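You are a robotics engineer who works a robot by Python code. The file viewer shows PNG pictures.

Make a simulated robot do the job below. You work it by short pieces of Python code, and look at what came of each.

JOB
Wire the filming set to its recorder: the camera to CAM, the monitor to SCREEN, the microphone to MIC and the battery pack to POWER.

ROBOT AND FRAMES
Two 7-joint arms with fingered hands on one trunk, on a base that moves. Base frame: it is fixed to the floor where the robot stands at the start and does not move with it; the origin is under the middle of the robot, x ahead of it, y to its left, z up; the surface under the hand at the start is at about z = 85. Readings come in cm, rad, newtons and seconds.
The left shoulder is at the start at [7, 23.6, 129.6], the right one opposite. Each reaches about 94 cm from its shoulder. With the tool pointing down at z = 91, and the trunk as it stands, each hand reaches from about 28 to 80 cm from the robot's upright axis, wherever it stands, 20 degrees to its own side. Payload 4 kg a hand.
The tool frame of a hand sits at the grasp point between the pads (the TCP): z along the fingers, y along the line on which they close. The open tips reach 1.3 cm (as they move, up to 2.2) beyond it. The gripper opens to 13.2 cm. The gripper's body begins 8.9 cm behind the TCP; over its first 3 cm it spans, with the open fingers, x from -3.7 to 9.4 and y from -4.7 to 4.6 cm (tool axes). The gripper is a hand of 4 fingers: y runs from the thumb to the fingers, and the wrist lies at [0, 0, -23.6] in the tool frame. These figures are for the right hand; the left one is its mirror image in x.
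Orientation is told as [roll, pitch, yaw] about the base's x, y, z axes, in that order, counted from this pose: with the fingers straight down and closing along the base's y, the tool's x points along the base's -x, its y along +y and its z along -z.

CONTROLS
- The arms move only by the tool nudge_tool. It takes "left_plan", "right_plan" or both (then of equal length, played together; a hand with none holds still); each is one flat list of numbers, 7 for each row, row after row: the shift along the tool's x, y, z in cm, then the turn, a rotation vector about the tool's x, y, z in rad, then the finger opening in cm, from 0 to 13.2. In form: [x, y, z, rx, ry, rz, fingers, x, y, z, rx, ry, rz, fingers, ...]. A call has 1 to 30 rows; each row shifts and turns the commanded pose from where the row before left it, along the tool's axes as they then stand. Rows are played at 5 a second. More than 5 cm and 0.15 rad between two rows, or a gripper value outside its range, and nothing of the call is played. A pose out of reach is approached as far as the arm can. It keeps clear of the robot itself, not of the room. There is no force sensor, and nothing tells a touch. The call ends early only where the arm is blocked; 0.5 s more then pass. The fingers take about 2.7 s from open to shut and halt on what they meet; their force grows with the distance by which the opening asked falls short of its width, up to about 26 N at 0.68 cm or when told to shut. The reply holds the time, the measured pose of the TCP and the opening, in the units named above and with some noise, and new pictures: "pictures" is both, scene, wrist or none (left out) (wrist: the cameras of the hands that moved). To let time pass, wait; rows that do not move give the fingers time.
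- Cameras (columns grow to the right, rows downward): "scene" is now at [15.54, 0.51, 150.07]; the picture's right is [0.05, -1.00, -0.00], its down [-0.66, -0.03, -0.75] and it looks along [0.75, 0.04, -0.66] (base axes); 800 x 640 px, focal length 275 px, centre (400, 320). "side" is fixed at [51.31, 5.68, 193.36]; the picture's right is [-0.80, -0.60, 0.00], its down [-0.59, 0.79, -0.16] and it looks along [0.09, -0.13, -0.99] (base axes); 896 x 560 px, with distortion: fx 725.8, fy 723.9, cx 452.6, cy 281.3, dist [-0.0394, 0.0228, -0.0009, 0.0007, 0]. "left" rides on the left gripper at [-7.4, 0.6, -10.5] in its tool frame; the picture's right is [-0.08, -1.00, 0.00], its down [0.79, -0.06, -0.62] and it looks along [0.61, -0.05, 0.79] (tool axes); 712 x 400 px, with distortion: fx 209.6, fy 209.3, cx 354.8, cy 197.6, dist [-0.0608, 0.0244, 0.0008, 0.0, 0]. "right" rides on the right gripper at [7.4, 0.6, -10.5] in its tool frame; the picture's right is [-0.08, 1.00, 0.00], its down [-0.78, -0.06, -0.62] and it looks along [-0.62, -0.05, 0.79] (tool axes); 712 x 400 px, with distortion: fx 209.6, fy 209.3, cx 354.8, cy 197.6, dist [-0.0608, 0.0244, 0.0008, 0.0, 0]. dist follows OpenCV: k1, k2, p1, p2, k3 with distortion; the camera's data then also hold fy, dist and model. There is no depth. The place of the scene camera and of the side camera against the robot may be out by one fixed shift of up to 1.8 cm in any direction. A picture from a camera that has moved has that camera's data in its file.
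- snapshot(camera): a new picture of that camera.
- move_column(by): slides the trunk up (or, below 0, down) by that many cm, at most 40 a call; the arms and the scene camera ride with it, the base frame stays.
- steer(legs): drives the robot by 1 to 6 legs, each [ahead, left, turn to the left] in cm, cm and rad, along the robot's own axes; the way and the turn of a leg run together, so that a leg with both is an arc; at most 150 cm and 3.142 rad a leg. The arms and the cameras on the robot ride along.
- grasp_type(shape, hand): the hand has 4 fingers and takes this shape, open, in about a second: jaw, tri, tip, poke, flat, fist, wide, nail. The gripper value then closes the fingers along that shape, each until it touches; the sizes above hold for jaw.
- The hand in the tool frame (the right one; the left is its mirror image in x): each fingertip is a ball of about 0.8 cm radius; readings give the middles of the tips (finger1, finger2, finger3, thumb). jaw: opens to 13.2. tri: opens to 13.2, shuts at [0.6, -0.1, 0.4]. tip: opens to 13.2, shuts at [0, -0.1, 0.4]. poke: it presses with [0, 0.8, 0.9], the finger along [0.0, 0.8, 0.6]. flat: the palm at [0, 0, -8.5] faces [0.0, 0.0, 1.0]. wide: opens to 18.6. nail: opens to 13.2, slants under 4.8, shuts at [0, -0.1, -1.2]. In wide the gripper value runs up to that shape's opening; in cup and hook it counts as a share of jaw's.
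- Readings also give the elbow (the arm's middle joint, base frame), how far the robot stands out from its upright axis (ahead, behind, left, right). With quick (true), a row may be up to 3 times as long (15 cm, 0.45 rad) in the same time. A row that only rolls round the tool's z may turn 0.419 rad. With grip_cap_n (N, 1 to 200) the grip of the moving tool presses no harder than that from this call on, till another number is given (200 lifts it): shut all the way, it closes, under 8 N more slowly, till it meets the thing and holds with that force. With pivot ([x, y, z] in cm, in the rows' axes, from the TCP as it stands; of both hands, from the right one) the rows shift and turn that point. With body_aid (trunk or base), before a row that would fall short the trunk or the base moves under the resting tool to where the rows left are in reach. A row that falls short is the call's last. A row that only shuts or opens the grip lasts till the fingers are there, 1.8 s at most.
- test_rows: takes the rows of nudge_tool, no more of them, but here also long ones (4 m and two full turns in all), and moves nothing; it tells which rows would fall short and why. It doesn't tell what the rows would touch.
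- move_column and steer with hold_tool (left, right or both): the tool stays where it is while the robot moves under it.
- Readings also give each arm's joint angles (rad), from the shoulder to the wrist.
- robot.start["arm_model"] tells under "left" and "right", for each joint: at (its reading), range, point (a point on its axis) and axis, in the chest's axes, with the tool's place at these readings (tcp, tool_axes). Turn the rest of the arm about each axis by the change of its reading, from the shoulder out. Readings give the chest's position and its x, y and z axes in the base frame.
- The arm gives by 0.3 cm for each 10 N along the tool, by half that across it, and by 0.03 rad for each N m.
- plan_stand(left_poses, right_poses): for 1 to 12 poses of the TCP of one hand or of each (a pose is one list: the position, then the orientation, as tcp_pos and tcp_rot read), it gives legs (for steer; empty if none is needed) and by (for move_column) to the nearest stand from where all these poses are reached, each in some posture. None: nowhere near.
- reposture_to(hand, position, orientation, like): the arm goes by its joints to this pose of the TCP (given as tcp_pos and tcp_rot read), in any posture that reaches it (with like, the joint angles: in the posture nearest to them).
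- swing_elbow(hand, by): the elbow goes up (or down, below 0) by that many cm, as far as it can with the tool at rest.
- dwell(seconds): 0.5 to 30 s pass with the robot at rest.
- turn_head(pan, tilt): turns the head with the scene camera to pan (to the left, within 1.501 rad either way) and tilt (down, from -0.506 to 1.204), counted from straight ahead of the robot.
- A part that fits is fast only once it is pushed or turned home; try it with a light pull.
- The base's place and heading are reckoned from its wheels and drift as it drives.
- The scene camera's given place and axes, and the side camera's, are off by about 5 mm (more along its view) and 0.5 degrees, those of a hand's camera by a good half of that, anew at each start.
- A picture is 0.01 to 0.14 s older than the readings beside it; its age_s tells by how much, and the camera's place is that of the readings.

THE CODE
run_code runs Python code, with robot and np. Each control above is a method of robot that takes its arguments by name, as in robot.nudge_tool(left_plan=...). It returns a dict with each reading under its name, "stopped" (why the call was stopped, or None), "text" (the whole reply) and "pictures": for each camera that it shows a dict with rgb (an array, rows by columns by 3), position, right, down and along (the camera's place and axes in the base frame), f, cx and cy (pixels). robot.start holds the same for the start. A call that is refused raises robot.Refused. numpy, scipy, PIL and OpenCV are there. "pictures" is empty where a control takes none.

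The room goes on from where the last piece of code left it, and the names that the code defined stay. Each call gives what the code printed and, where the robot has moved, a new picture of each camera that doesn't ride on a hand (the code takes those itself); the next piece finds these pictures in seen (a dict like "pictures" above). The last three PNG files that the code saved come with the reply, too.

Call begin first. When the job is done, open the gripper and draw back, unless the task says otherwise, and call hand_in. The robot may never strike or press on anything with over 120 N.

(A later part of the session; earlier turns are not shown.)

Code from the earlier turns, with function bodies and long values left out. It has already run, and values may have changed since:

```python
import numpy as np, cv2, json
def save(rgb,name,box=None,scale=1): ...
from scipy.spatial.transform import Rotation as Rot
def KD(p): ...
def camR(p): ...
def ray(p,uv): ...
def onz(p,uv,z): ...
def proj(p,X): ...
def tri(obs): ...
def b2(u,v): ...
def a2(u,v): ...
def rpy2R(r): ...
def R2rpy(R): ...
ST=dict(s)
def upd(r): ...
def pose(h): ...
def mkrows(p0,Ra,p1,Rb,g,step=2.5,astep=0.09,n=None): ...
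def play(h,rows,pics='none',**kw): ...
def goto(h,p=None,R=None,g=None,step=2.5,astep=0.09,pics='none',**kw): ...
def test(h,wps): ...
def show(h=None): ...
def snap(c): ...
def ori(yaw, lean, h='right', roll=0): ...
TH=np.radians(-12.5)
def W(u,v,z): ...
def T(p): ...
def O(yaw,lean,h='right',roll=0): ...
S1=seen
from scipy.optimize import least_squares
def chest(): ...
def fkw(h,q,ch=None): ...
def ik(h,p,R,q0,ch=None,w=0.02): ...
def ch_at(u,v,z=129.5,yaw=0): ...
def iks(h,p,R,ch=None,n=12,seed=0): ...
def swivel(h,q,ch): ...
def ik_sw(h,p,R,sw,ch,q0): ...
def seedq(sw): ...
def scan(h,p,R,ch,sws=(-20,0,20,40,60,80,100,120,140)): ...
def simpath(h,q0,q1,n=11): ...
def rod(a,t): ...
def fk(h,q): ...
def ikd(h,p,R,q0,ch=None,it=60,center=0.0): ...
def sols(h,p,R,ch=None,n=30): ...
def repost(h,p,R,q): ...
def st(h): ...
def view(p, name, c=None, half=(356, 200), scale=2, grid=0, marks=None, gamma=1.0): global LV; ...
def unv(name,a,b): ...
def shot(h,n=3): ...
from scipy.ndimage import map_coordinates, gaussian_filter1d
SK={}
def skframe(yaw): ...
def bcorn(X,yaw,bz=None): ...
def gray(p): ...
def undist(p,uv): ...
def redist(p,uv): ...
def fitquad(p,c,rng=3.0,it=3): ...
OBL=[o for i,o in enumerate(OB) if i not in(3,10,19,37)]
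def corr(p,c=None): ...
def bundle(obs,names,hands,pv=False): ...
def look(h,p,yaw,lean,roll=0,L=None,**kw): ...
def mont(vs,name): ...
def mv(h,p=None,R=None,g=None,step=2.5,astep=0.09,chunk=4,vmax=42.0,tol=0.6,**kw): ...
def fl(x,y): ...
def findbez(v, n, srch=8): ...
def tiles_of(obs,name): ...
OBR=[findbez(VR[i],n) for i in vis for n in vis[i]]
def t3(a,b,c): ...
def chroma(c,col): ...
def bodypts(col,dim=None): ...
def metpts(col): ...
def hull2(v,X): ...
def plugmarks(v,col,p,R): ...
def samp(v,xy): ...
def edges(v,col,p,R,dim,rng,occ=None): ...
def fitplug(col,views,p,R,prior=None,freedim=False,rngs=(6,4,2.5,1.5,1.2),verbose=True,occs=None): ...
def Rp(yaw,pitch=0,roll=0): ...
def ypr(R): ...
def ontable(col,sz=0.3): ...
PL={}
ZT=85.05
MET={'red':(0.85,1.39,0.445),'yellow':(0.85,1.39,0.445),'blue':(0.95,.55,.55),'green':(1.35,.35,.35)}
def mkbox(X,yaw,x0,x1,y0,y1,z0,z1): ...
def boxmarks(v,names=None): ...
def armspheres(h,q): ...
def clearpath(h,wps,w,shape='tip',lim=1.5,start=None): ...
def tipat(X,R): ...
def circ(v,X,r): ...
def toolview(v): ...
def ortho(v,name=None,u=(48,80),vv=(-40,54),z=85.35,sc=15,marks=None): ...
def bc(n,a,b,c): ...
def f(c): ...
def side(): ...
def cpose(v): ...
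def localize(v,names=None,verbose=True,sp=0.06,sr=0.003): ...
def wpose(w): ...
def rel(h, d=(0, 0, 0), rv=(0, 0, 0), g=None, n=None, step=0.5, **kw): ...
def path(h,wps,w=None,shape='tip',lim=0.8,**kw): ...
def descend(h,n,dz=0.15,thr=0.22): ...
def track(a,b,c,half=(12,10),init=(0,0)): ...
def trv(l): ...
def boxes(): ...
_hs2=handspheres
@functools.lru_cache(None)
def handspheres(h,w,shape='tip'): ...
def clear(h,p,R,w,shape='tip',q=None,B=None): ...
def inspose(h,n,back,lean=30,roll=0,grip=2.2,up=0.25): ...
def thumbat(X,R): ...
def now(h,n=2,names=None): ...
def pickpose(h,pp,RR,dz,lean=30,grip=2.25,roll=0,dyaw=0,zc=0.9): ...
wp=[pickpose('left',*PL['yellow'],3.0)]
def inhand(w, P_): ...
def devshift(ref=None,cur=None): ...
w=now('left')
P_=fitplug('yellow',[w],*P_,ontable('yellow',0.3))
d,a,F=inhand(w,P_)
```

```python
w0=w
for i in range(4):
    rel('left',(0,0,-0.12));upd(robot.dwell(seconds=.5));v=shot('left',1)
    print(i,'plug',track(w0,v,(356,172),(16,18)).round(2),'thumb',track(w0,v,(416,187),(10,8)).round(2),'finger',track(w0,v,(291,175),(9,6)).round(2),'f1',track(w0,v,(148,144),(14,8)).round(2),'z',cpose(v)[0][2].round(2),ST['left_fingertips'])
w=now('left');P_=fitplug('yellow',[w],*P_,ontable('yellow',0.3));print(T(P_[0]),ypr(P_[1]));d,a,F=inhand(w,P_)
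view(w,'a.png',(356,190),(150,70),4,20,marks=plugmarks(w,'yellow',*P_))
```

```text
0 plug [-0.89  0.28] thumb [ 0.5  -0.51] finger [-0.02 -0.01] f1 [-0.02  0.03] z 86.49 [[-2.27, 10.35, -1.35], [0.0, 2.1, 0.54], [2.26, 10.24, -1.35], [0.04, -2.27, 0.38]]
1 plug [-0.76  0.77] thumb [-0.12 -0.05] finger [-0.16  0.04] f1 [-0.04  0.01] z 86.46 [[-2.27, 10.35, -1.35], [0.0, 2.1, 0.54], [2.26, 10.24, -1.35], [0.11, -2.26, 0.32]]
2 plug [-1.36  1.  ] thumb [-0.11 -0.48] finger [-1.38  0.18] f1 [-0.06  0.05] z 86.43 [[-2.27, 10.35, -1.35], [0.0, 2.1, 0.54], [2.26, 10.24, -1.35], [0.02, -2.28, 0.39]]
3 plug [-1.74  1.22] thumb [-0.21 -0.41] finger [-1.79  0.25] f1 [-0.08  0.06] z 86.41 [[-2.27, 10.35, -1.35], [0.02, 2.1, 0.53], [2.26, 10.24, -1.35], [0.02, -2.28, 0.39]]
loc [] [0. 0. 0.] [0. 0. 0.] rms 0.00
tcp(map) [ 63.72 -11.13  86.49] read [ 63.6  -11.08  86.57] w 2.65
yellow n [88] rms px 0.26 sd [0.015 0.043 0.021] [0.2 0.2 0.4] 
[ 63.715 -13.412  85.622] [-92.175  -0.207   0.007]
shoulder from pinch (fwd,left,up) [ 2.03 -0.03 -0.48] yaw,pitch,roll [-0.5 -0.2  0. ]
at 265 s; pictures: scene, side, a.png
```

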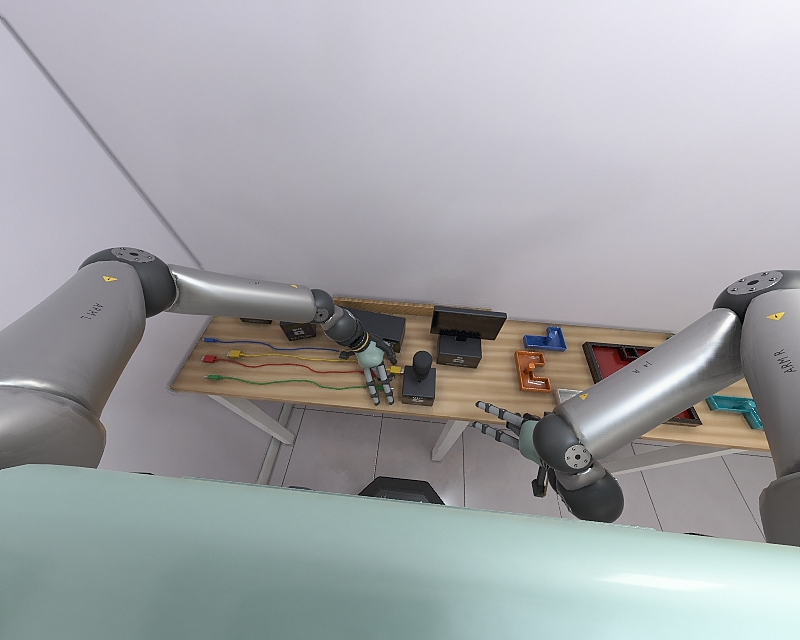

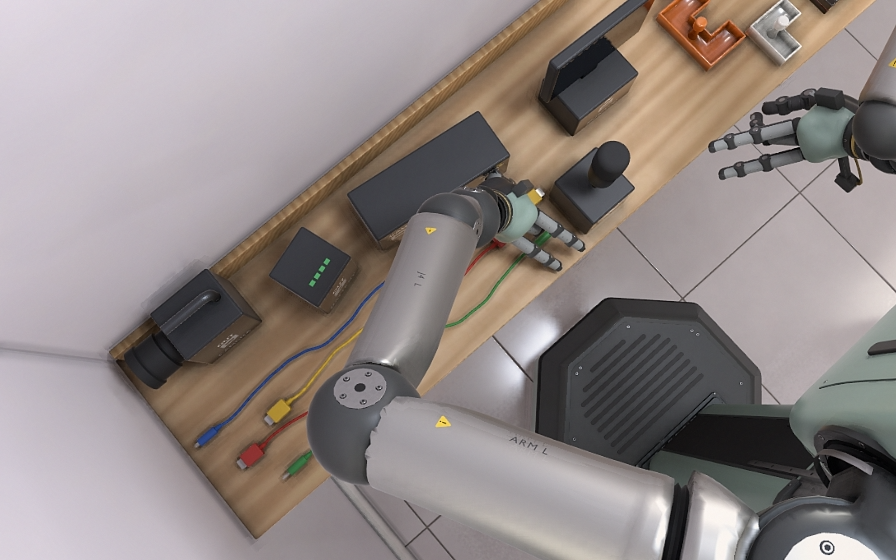

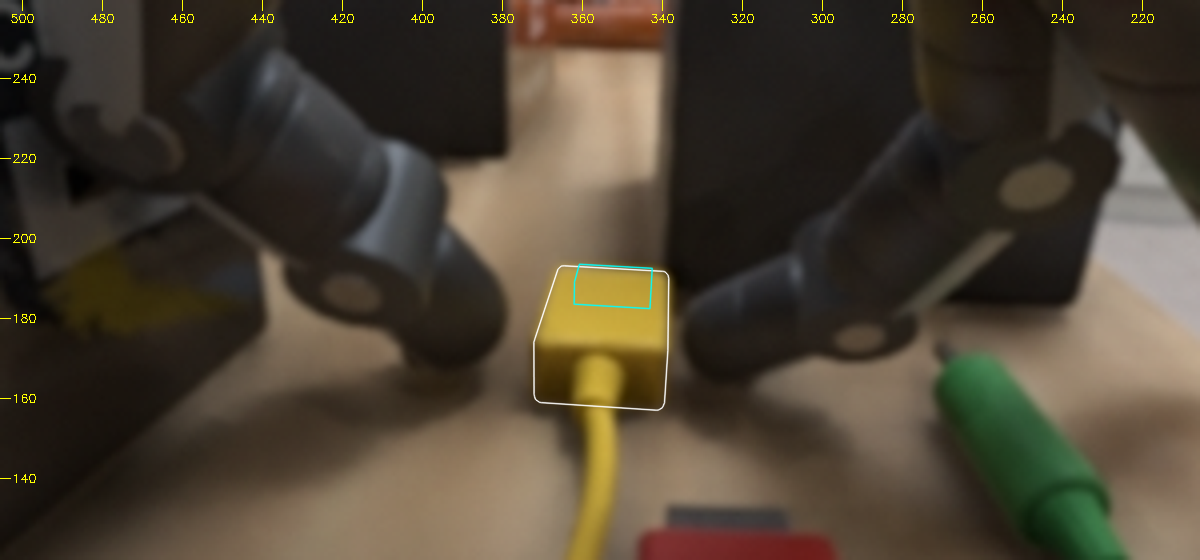

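```python
rel('left',(0,0,0.6));rel('left',F@np.array([-0.1,0,-0.25]))
w=now('left');P_=fitplug('yellow',[w],*P_,ontable('yellow',0.3));d,a,F=inhand(w,P_)
rel('left',g=1.6,n=1,grip_cap_n=10);upd(robot.dwell(seconds=1.5));print(ST['left_fingertips'])
w=now('left');P_=fitplug('yellow',[w],*P_,ontable('yellow',0.3));d,a,F=inhand(w,P_);wG=w
view(w,'a.png',(356,185),(90,55),7,20,marks=plugmarks(w,'yellow',*P_))
```

```text
loc [] [0. 0. 0.] [0. 0. 0.] rms 0.00
tcp(map) [ 63.79 -10.87  86.66] read [ 63.76 -10.9   86.54] w 2.63
yellow n [88] rms px 0.26 sd [0.014 0.043 0.021] [0.2 0.2 0.4] 
shoulder from pinch (fwd,left,up) [ 2.33  0.06 -0.72] yaw,pitch,roll [-0.  -0.2 -0.1]
[[-2.33, 8.56, -0.09], [0.03, 1.6, 0.44], [2.33, 7.94, 0.32], [-0.08, -1.84, 0.32]]
loc [] [0. 0. 0.] [0. 0. 0.] rms 0.00
tcp(map) [ 63.77 -10.9   86.78] read [ 63.65 -10.99  86.72] w 1.89
yellow n [83] rms px 0.31 sd [0.017 0.047 0.023] [0.2 0.2 0.4] 
shoulder from pinch (fwd,left,up) [ 2.4   0.07 -0.68] yaw,pitch,roll [ 0.1  0.1 -0.1]
at 270 s; pictures: scene, side, a.png
```

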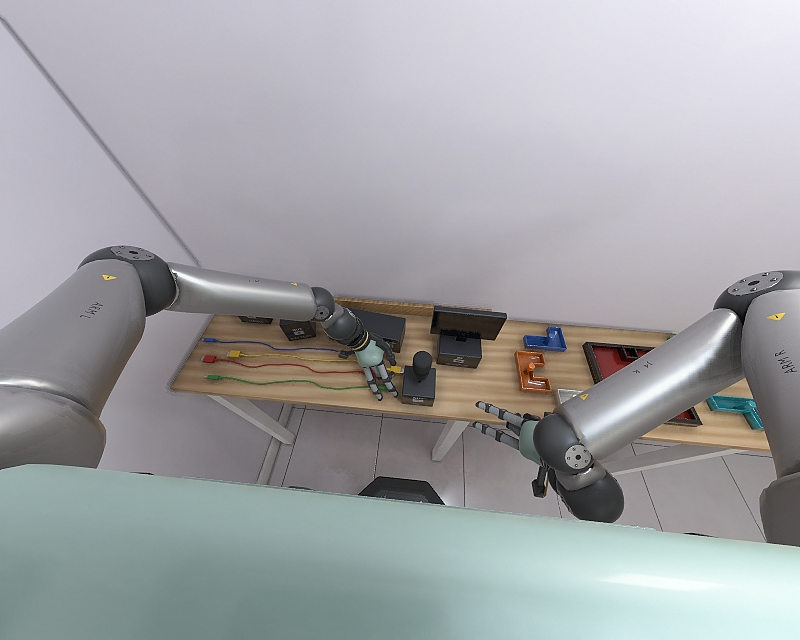

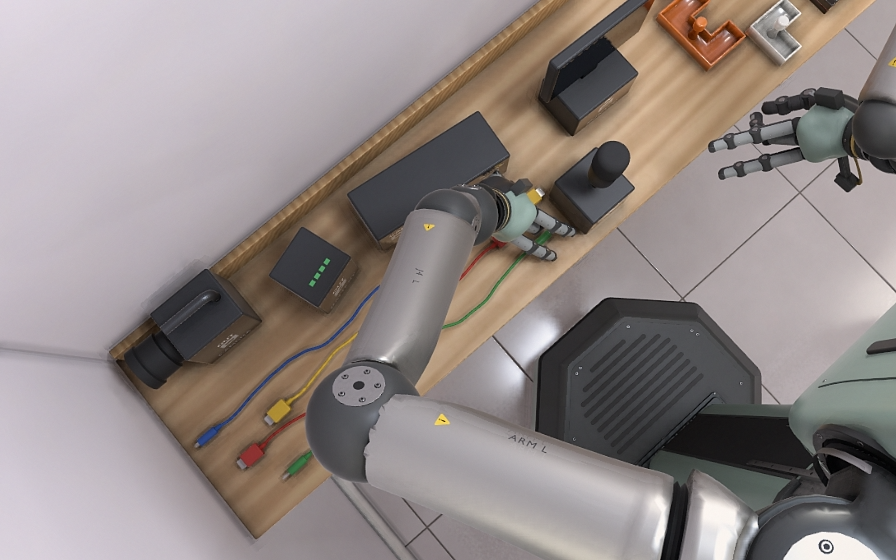

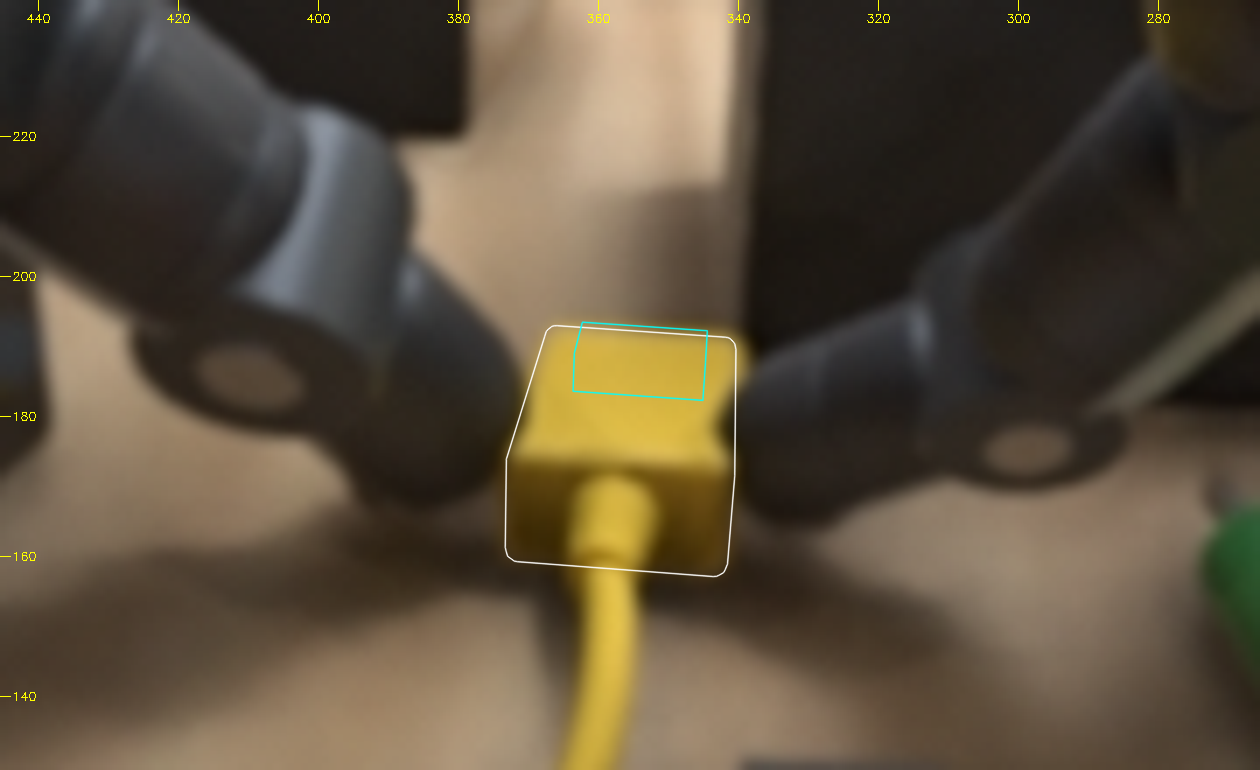

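```python
rel('left',g=2.6,n=1);upd(robot.dwell(seconds=1))
rel('left',F@np.array([0.1,0,-0.35]))
rel('left',g=1.6,n=1,grip_cap_n=5);upd(robot.dwell(seconds=1));print(ST['left_fingertips'])
w=now('left');P_=fitplug('yellow',[w],*P_,ontable('yellow',0.3));d,a,F=inhand(w,P_);wG=w;PG=P_
rel('left',F@np.array([-0.3,-0.1,1.5]),step=0.5)
w=now('left');print(ST['left_fingertips'])
def carry(P_,w0,w1):
    Rr=w1['R']@w0['R'].T;return w1['p']+Rr@(P_[0]-w0['p']),Rr@P_[1]
Pc=carry(PG,wG,w);P_=fitplug('yellow',[w],*Pc);inhand(w,P_)
save(np.vstack([view(wG,None,(356,185),(90,45),7,20,marks=plugmarks(wG,'yellow',*PG)),view(w,None,(356,185),(90,45),7,20,marks=plugmarks(w,'yellow',*Pc))]),'a.png')
```

```text
[[-2.29, 9.03, -0.23], [-0.02, 1.52, 0.53], [2.26, 8.75, -0.13], [-0.04, -1.88, 0.3]]
loc [] [0. 0. 0.] [0. 0. 0.] rms 0.00
tcp(map) [ 63.88 -10.82  86.42] read [ 63.74 -10.89  86.43] w 1.78
yellow n [88] rms px 0.33 sd [0.016 0.052 0.025] [0.2 0.2 0.3] 
shoulder from pinch (fwd,left,up) [ 2.36  0.04 -0.55] yaw,pitch,roll [-1.6 -0.2 -0.2]
loc [] [0. 0. 0.] [0. 0. 0.] rms 0.00
tcp(map) [ 63.59 -10.63  87.75] read [ 63.46 -10.79  87.58] w 1.76
[[-2.33, 9.06, -0.26], [-0.04, 1.56, 0.45], [2.27, 9.38, -0.53], [-0.04, -1.88, 0.3]]
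yellow n [84] rms px 0.27 sd [0.018 0.067 0.028] [0.6 0.5 0.4] 
shoulder from pinch (fwd,left,up) [ 2.4  -0.02 -0.6 ] yaw,pitch,roll [-2.5 -0.2 -1.3]
at 277 s; pictures: scene, side, a.png
```

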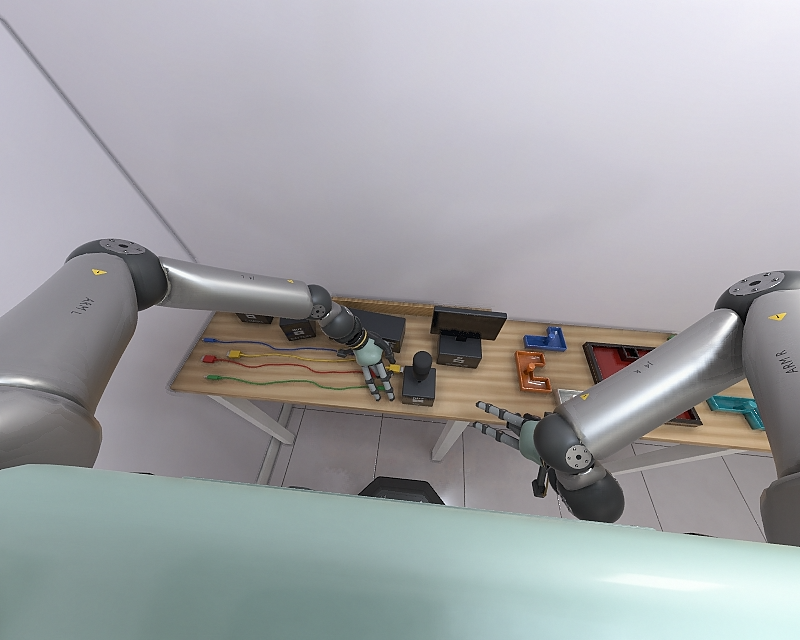

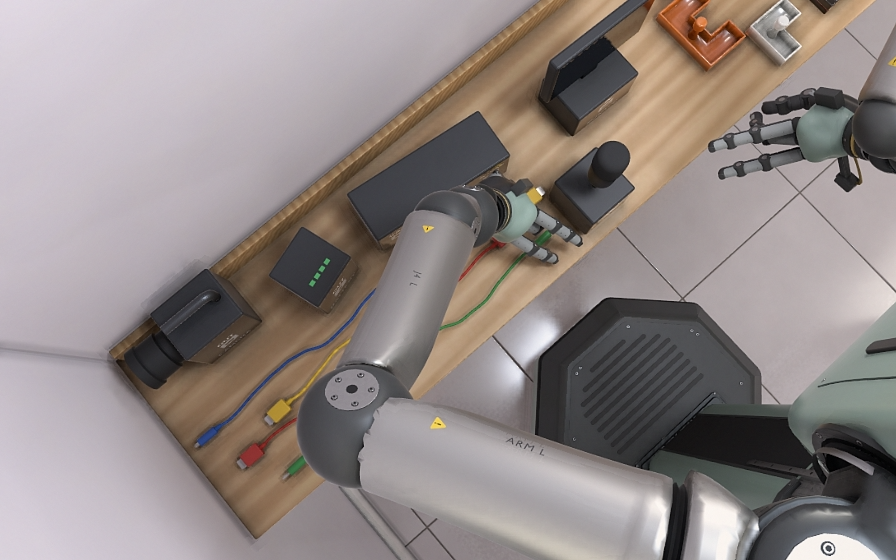

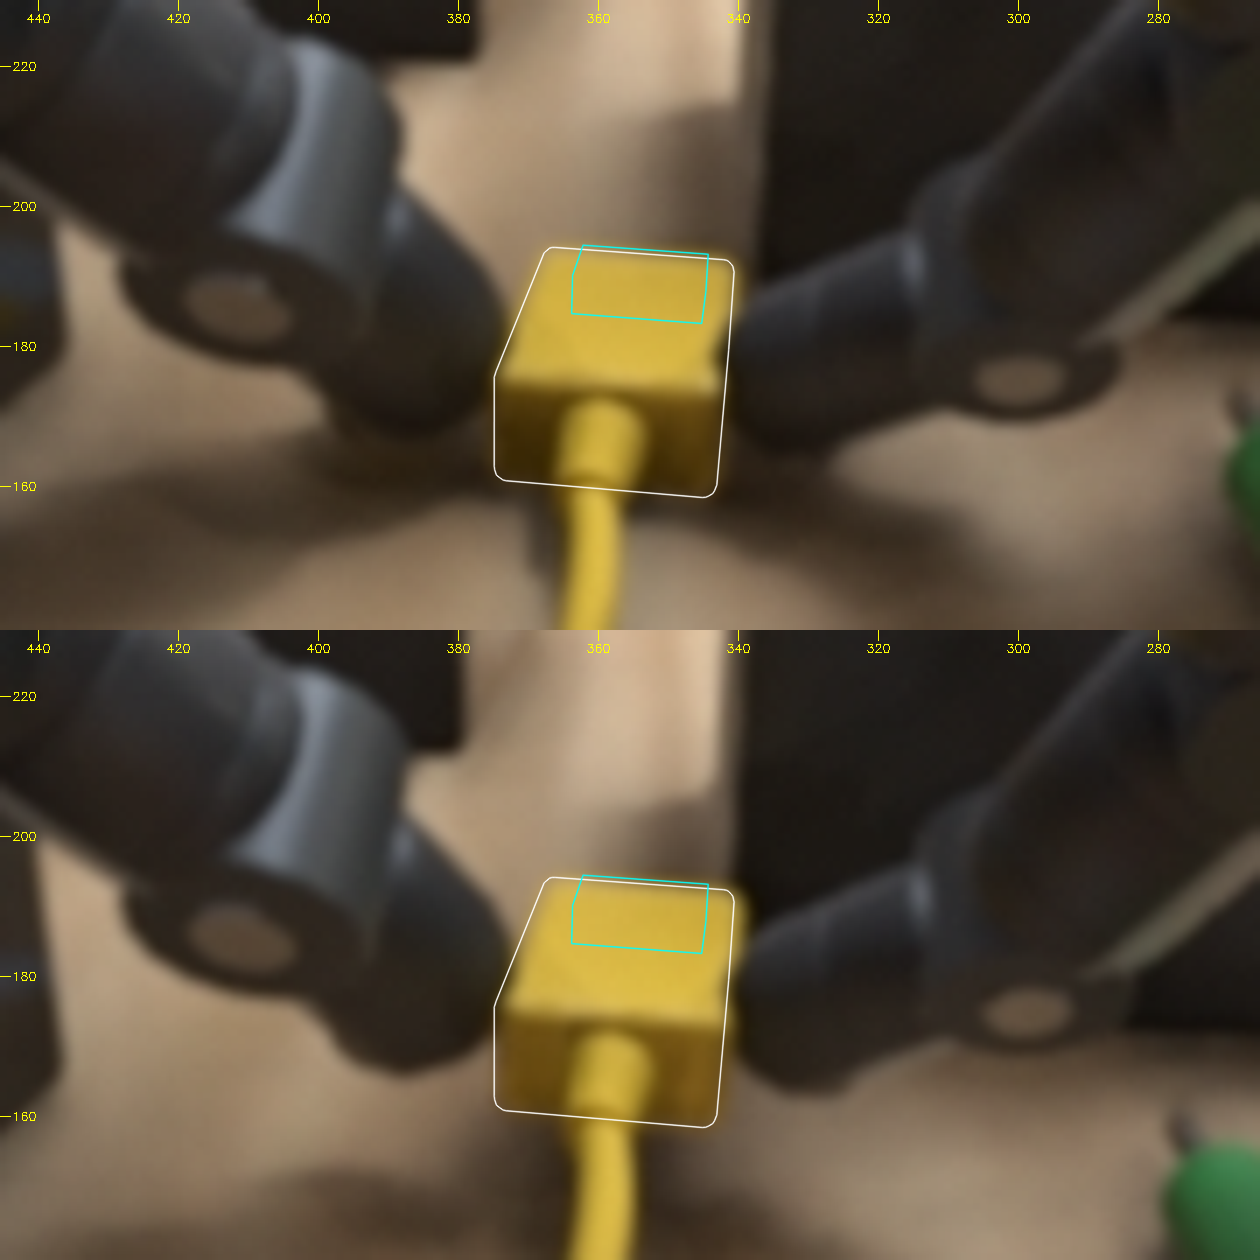

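```python
rel('left',F@np.array([-2,-0.2,1.5]),step=0.7)
w1=now('left');P1=fitplug('yellow',[w1],*carry(P_,w,w1));inhand(w1,P1);print(ST['left_fingertips'])
rel('left',g=1.1,n=1,grip_cap_n=14)
ims=[view(w1,None,(356,180),(45,35),7,20)]
for i in range(3):
    upd(robot.dwell(seconds=3));w=now('left');P_=fitplug('yellow',[w],*carry(P1,w1,w));inhand(w,P_);print(ST['left_fingertips']);ims.append(view(w,None,(356,180),(45,35),7,20))
save(np.vstack([np.hstack(ims[:2]),np.hstack(ims[2:])]),'a.png')
```

```text
loc [] [0. 0. 0.] [0. 0. 0.] rms 0.00
tcp(map) [63.51 -8.74 89.15] read [63.39 -8.77 89.28] w 1.76
yellow n [87] rms px 0.24 sd [0.016 0.059 0.024] [0.6 0.4 0.3] 
shoulder from pinch (fwd,left,up) [ 2.47 -0.02 -0.6 ] yaw,pitch,roll [-2.9  0.6 -1.2]
[[-2.33, 9.06, -0.26], [-0.04, 1.56, 0.45], [2.27, 9.38, -0.53], [-0.04, -1.88, 0.3]]
loc ['SCREEN'] [-0.12 -0.04 -0.07] [ 0.04 -0.28 -0.02] rms 0.25
tcp(map) [63.33 -8.67 89.12] read [63.39 -8.77 89.27] w 1.7
yellow n [90] rms px 0.29 sd [0.018 0.065 0.027] [0.6 0.5 0.3] 
shoulder from pinch (fwd,left,up) [ 2.49 -0.02 -0.6 ] yaw,pitch,roll [-2.2  0.8 -1. ]
[[-2.27, 7.8, 0.38], [-0.04, 1.56, 0.45], [2.29, 7.8, 0.43], [-0.03, -1.94, 0.26]]
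loc [] [0. 0. 0.] [0. 0. 0.] rms 0.00
tcp(map) [63.52 -8.74 89.13] read [63.39 -8.77 89.27] w 1.7
yellow n [88] rms px 0.29 sd [0.018 0.066 0.027] [0.6 0.5 0.4] 
shoulder from pinch (fwd,left,up) [ 2.51 -0.02 -0.6 ] yaw,pitch,roll [-2.1  0.8 -0.8]
[[-2.27, 7.8, 0.38], [-0.04, 1.56, 0.45], [2.29, 7.8, 0.43], [-0.03, -1.94, 0.26]]
loc [] [0. 0. 0.] [0. 0. 0.] rms 0.00
tcp(map) [63.52 -8.74 89.13] read [63.39 -8.77 89.27] w 1.64
yellow n [88] rms px 0.29 sd [0.019 0.071 0.029] [0.6 0.5 0.4] 
shoulder from pinch (fwd,left,up) [ 2.36  0.06 -0.56] yaw,pitch,roll [-1.6  0.4  0.3]
[[-2.27, 7.8, 0.38], [0.06, 1.62, 0.61], [2.33, 7.68, 0.35], [0.0, -1.81, 0.25]]
at 290 s; pictures: scene, side, a.png
```

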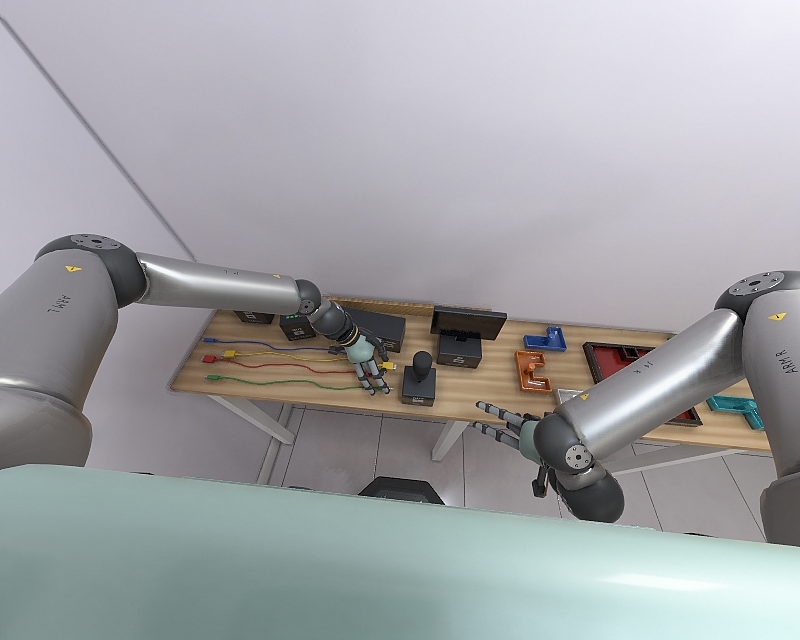

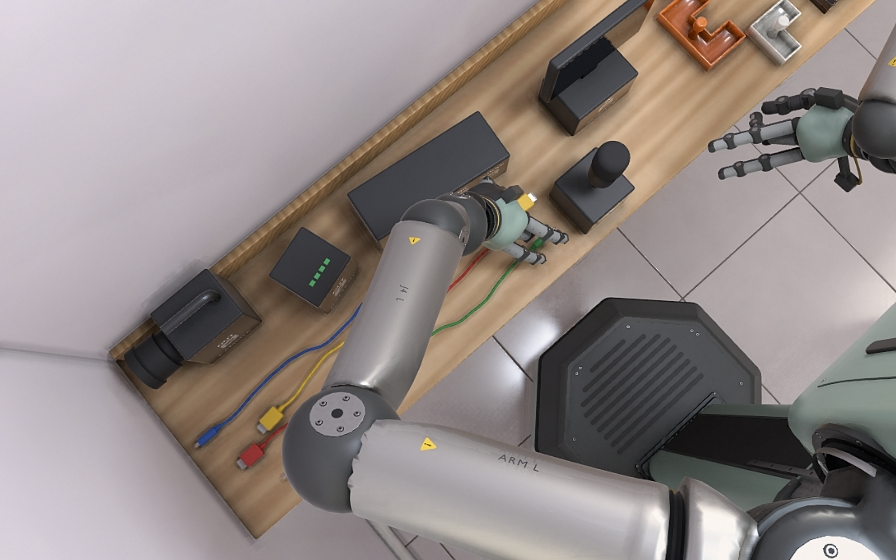

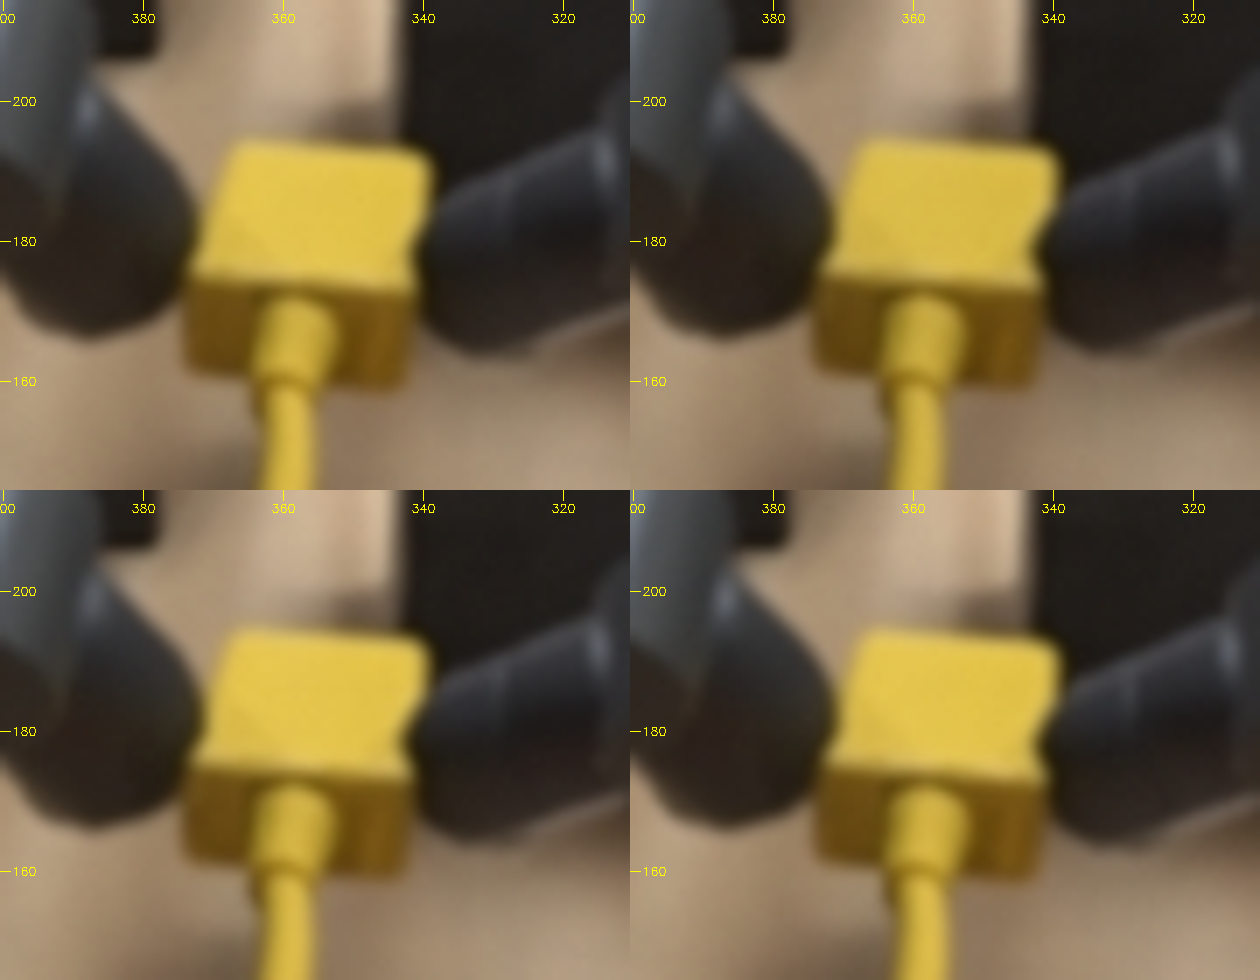

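```python
_hs3=_hs2
def _hs2(h,w,shape='tip'):
    if shape!='held': return _hs3(h,w,shape)
    N,P,r=_hs3('right',w,'tip');S=[(n,p,x) for n,p,x in zip(N,P,r) if n not in('f1','f3')]
    for x,nm in((2.3,'f1'),(-2.3,'f3')):
        for t in np.linspace(0,1,11): S.append((nm,np.array([x,7.8,.42])*(1-t)+np.array([x,2.9,-9.5])*t,.9+.25*t))
    P=np.array([s_[1] for s_ in S]);P[:,0]*=(1 if h=='right' else -1)
    return [s_[0] for s_ in S],P,np.array([s_[2] for s_ in S])
handspheres.cache_clear()
def intool(w,P_): return w['R'].T@(P_[0]-w['p']),w['R'].T@P_[1]
HP=intool(w,P_);print(HP)
def handfor(HP,pp,RR): R=RR@HP[1].T;return pp-R@HP[0],R
def sockpose(n,gap,col,roll=0):
    X,yw=SK[n];R=Rp(np.degrees(yw-TH),0,roll);return X-R[:,0]*(gap+MET[col][0]),R
wp=[handfor(HP,W(64,-4,90.5),Rp(-85)),handfor(HP,W(67,2,90.5),Rp(-45)),handfor(HP,*sockpose('CAM',2.0,'yellow'))]
path('left',wp+[handfor(HP,*sockpose('CAM',-0.85,'yellow'))],1.8,'held',lim=1.2)
def overview(name='b.png'):
    ortho(side(),name,(42,80),(-40,54))
for p,R in wp[:2]: mv('left',p,R,step=1.2,astep=0.06)
overview()
```

```text
(array([ 1.785, -0.155,  2.104]), array([[ 0.868,  0.024,  0.497],
       [ 0.028, -1.   , -0.   ],
       [ 0.496,  0.014, -0.868]]))
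clear left [(('f3', 'rec'), (-0.63, 4.0)), (('th', 'rec'), (1.01, 0.14))] jmargin 0.48
every row is in reach
at 296 s; pictures: scene, side, b.png
```

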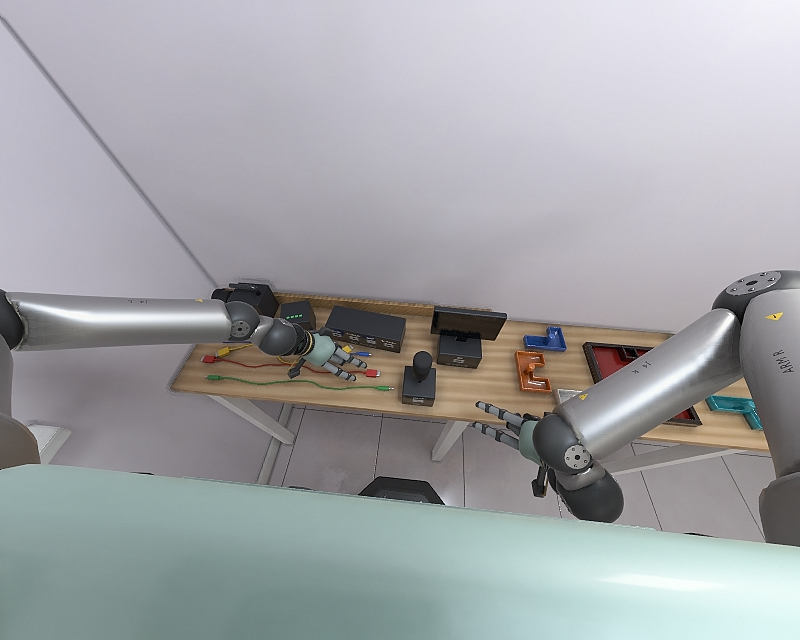

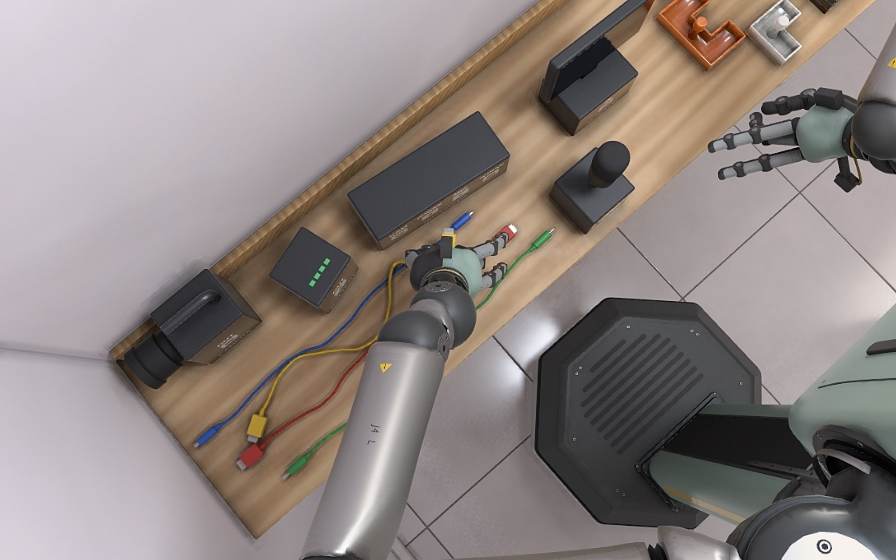

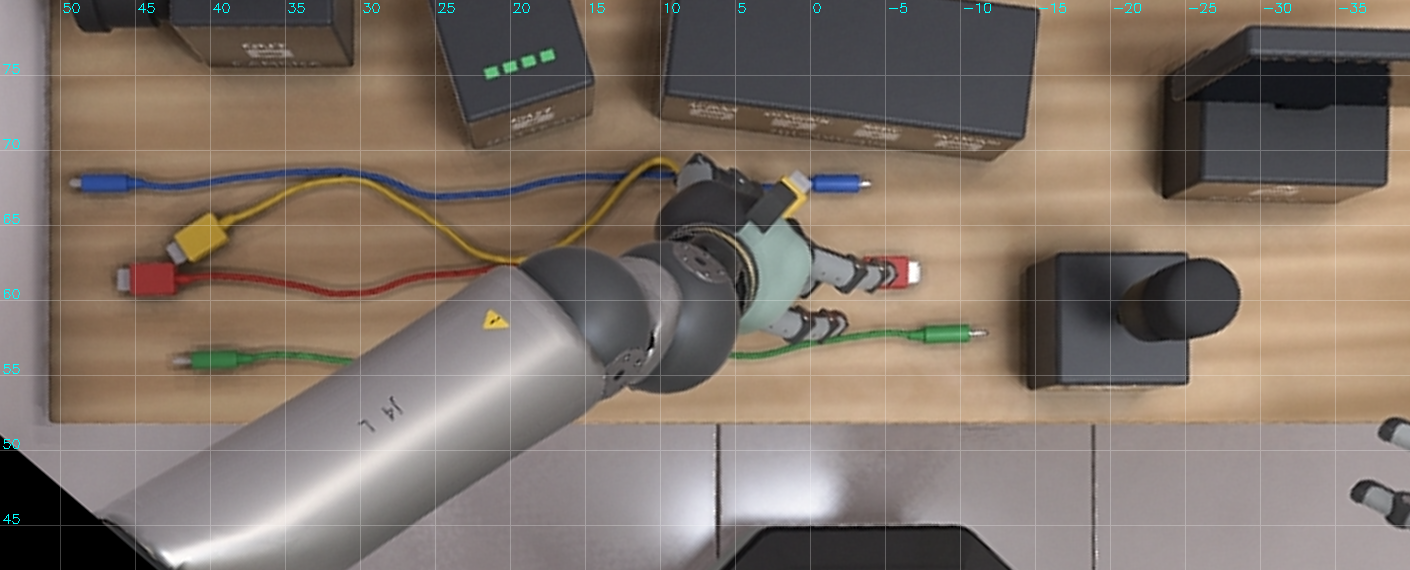

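```python
mv('left',*wp[2],step=1.0,astep=0.06)
w=now('left');Pc=(w['p']+w['R']@HP[0],w['R']@HP[1]);P_=fitplug('yellow',[w],*Pc);inhand(w,P_)
def relsock(P_,n,col):
    X,yw=SK[n];Rs=Rp(np.degrees(yw-TH));tip=P_[0]+P_[1][:,0]*MET[col][0];d=Rs.T@(tip-X);a=Rot.from_matrix(Rs.T@P_[1]).as_euler('ZYX',degrees=True)*[1,-1,1]
    print('tip from',n,'(in,left,up)',d.round(2),'yaw,pitch,roll',a.round(1));return d,a,Rs
relsock(P_,'CAM','yellow')
def bezmarks(w,n): c=proj(w,bcorn(*SK[n]));return [(np.r_[c,c[:1]],(0,255,0)),(proj(w,SK[n][0]),(255,0,0))]
view(w,'a.png',marks=plugmarks(w,'yellow',*P_))
view(w,'b.png',(356,190),(70,45),9,20,marks=plugmarks(w,'yellow',*P_)+bezmarks(w,'CAM'))
```

```text
loc ['BAT', 'CAMERA'] [-0.03  0.01 -0.02] [-0.01  0.05 -0.01] rms 0.19
tcp(map) [66.23  7.47 89.9 ] read [66.14  7.51 89.86] w 1.6
yellow n [93] rms px 0.31 sd [0.066 0.019 0.027] [0.5 0.4 0.4] 
shoulder from pinch (fwd,left,up) [ 2.27  0.16 -0.58] yaw,pitch,roll [ 0.7 -1.3  2.2]
tip from CAM (in,left,up) [-2.16  0.16 -0.07] yaw,pitch,roll [ 2.7 -1.3  2.2]
at 300 s; pictures: scene, side, a.png, b.png
```

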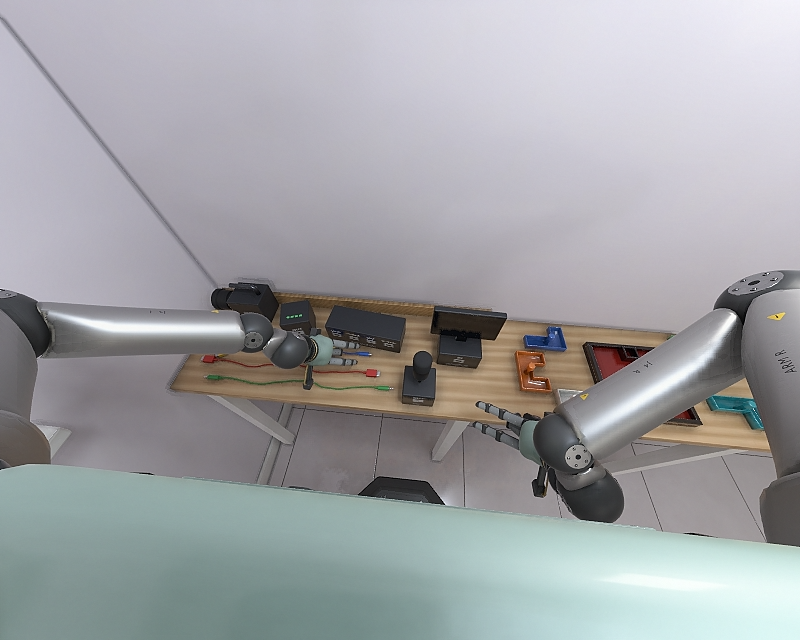

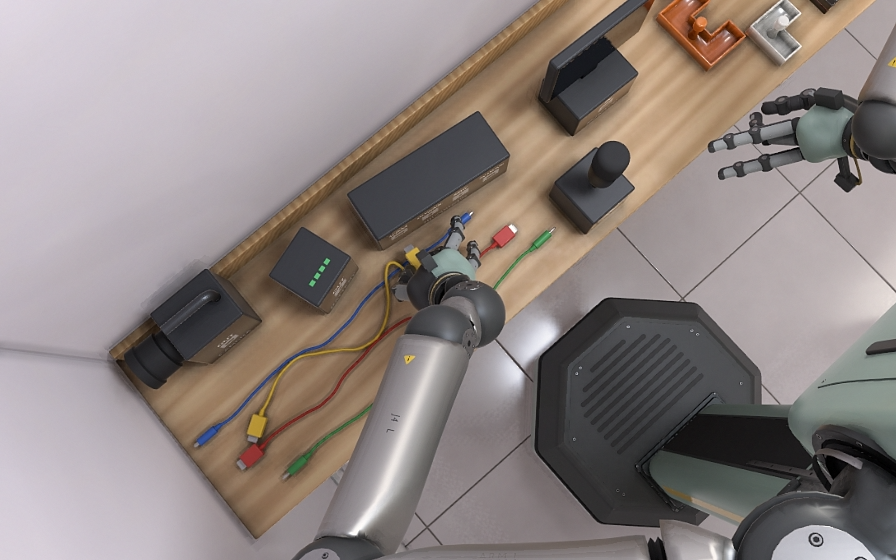

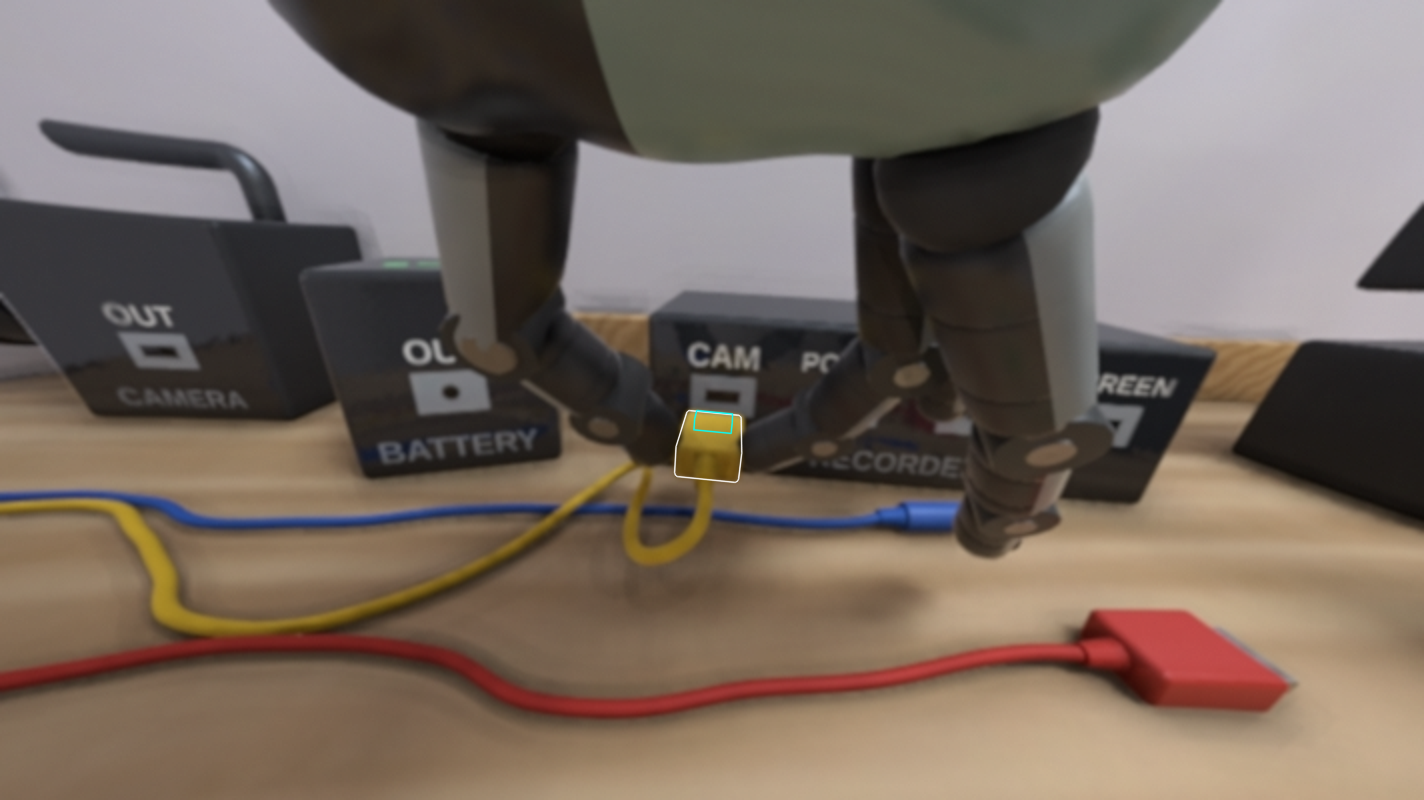

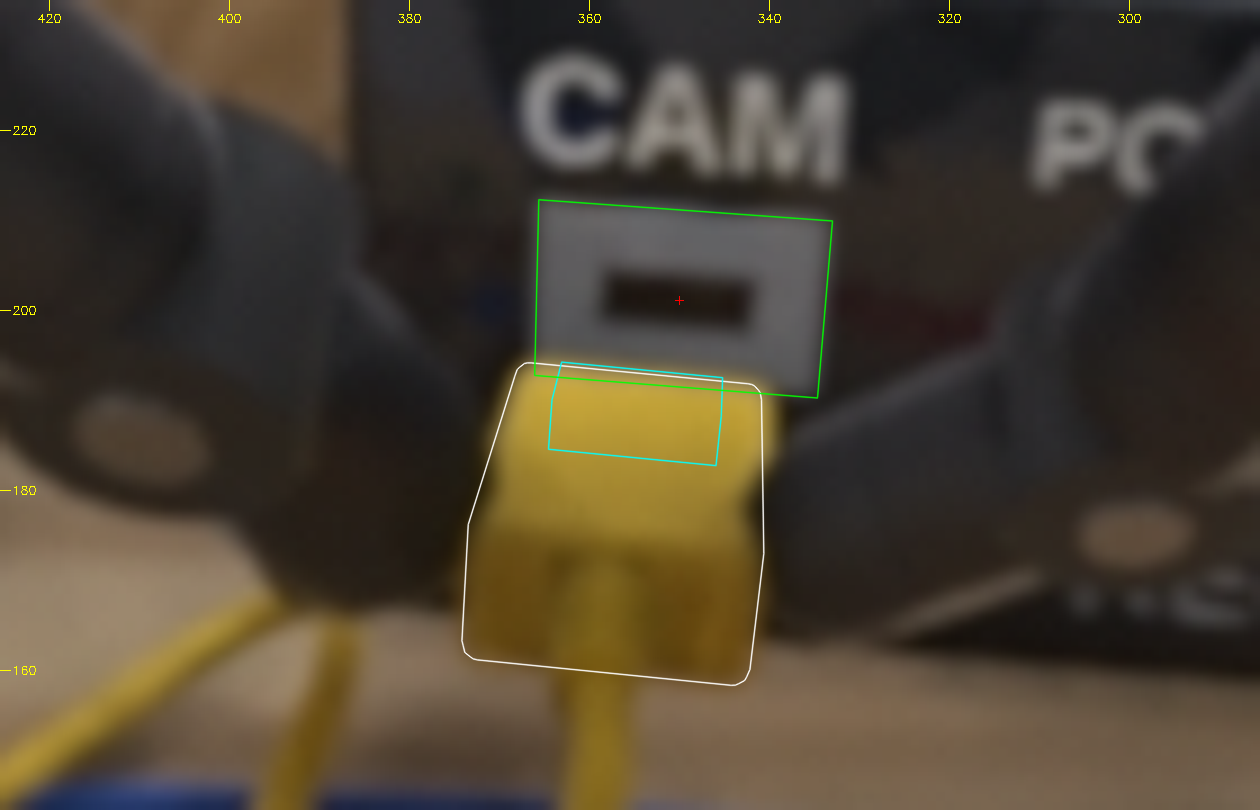

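```python
PS=0.04
GL,GZ=np.meshgrid(np.arange(2.6,-2.6,-PS),np.arange(3.0,-1.4,-PS))
def facepatch(w,X,yw):
    n,l,z=skframe(yw);uv=proj(w,X+GL.reshape(-1,1)*l+GZ.reshape(-1,1)*z)
    return map_coordinates(gray(w),[uv[:,1],uv[:,0]],order=3,mode='nearest').reshape(GL.shape).astype(np.float32)
def onface(w,uv,n):
    X,yw=SK[n];nn,l,z=skframe(yw);d=ray(w,uv);o=w['position'];P=o+d*(((X-o)@nn)/(d@nn))[:,None];return np.c_[(P-X)@l,(P-X)@z]
REF={}
def setref(v,n,cc):
    w=corr(v);X,yw=SK[n];off=onface(w,cc,n).mean(0);nn,l,z=skframe(yw)
    REF[n,v['h']]=facepatch(w,X+off[0]*l+off[1]*z,yw)
for h,obs in(('left',OBL),('right',OBR)):
    for n in SK:
        c=[o for o in obs if o[1]==n and o[3]<0.22]
        if not c: continue
        def score(o):
            d=SK[n][0]-o[0]['position'];dd=np.linalg.norm(d);return (d@skframe(SK[n][1])[0]/dd)**2/dd
        o=max(c,key=score);setref(o[0],n,o[2])
ks=sorted(REF);t=[cv2.putText(np.repeat(np.clip(REF[k]*1.6,0,255).astype(np.uint8)[...,None],3,2).copy(),k[1],(2,104),0,.4,(255,255,0)) for k in ks]
while len(t)%5: t.append(t[0]*0)
save(np.vstack([np.hstack(t[i:i+5]) for i in range(0,len(t),5)]),'c.png',None,2)
def occmask(w,extra=0.12):
    m=np.zeros(w['rgb'].shape[:2],np.uint8)
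    for i in(1,3): cv2.fillPoly(m,[np.round(circ(w,w['tips'][i],.8+extra)).astype(np.int32)],1)
    return m
def sockoff(w,n,zmin=0.6):
    X,yw=SK[n];ref=REF.get((n,w['h']),REF.get((n,'right')));cur=facepatch(w,X,yw)
    m=(abs(GL)<1.75)&(GZ>zmin)&(GZ<2.35)
    from scipy.ndimage import gaussian_filter
    hp=lambda a:gaussian_filter(a,2.0)-gaussian_filter(a,7)
    a,b=hp(ref),hp(cur);yy,xx=np.where(m)
    def f(x):
        s_=map_coordinates(b,[yy+x[1]+(yy-yy.mean())*x[2],xx+x[0]+(xx-xx.mean())*x[2]],order=1,mode='nearest');t_=a[m]
        return s_/s_.std()-t_/t_.std()
    best=min(((np.sum(f([i,j,0])**2),i,j) for i in range(-12,13,2) for j in range(-12,13,2)))
    r=least_squares(lambda x:np.r_[f(x),x[2]*300],[best[1]+.1,best[2]+.1,0],loss='soft_l1',f_scale=.5,diff_step=None,x_scale=[1,1,.02])
    y0=3.0/PS;x0=2.6/PS
    dl=-(r.x[0]+(x0-xx.mean())*r.x[2])*PS;dz=-(r.x[1]+(y0-yy.mean())*r.x[2])*PS
    return np.array([dl,dz]),1-np.mean(r.fun[:-1]**2)/2
def meas(h,col,n,name=None,prior=True):
    global HP
    upd(robot.dwell(seconds=.5));v=shot(h,3);w=corr(v);w['raw']=v;p,R=wpose(w);w['p']=p;w['R']=R;w['tips']=np.array([p+R@np.array(x) for x in ST[h+'_fingertips']])
    Pc=(p+R@HP[0],R@HP[1]);ray0=(Pc[0]-w['position'])/np.linalg.norm(Pc[0]-w['position'])
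    pr=(lambda pp,RR:np.r_[(pp-Pc[0])@ray0/0.06,Rot.from_matrix(Pc[1].T@RR).as_rotvec()/0.03]) if prior else None
    P_=fitplug(col,[w],*Pc,pr,rngs=(4,2.5,1.5,1.2),verbose=False,occs=[occmask(w)])
    off,q=sockoff(w,n);X,yw=SK[n];nn,l,z=skframe(yw);Xs=X+off[0]*l+off[1]*z
    Rs=Rp(np.degrees(yw-TH));d=Rs.T@(P_[0]+P_[1][:,0]*MET[col][0]-Xs);a=Rot.from_matrix(Rs.T@P_[1]).as_euler('ZYX',degrees=True)*[1,-1,1]
    ch=Rs.T@(P_[0]-Pc[0]);ca=Rot.from_matrix(Pc[1].T@P_[1]).as_euler('ZYX',degrees=True)*[1,-1,1]
    print('tip(in,left,up)',d.round(2),'ypr',a.round(1),'| sock off',off.round(2),'q %.2f'%q,'| moved in hand',ch.round(2),ca.round(1),'| tcp in %.2f'%((p-X)@nn),'w',ST[h+'_width'])
    w['P']=P_;w['d']=d;w['a']=a;w['Rs']=Rs;c=proj(w,bcorn(Xs,yw))
    w['mk']=plugmarks(w,col,*P_)+[(np.r_[c,c[:1]],(0,255,0)),(proj(w,Xs),(255,0,0))]
    if name: view(w,name,(356,190),(70,45),9,20,marks=w['mk'])
    return w
w=meas('left','yellow','CAM','a.png')
```

```text
tip(in,left,up) [-2.08 -0.03 -0.1 ] ypr [-0.5 -1.1  0.5] | sock off [ 0.03 -0.  ] q 0.99 | moved in hand [-0.03 -0.03 -0.04] [-0.8 -1.4  0.6] | tcp in -5.49 w 1.6
at 301 s; pictures: scene, side, c.png, a.png
```

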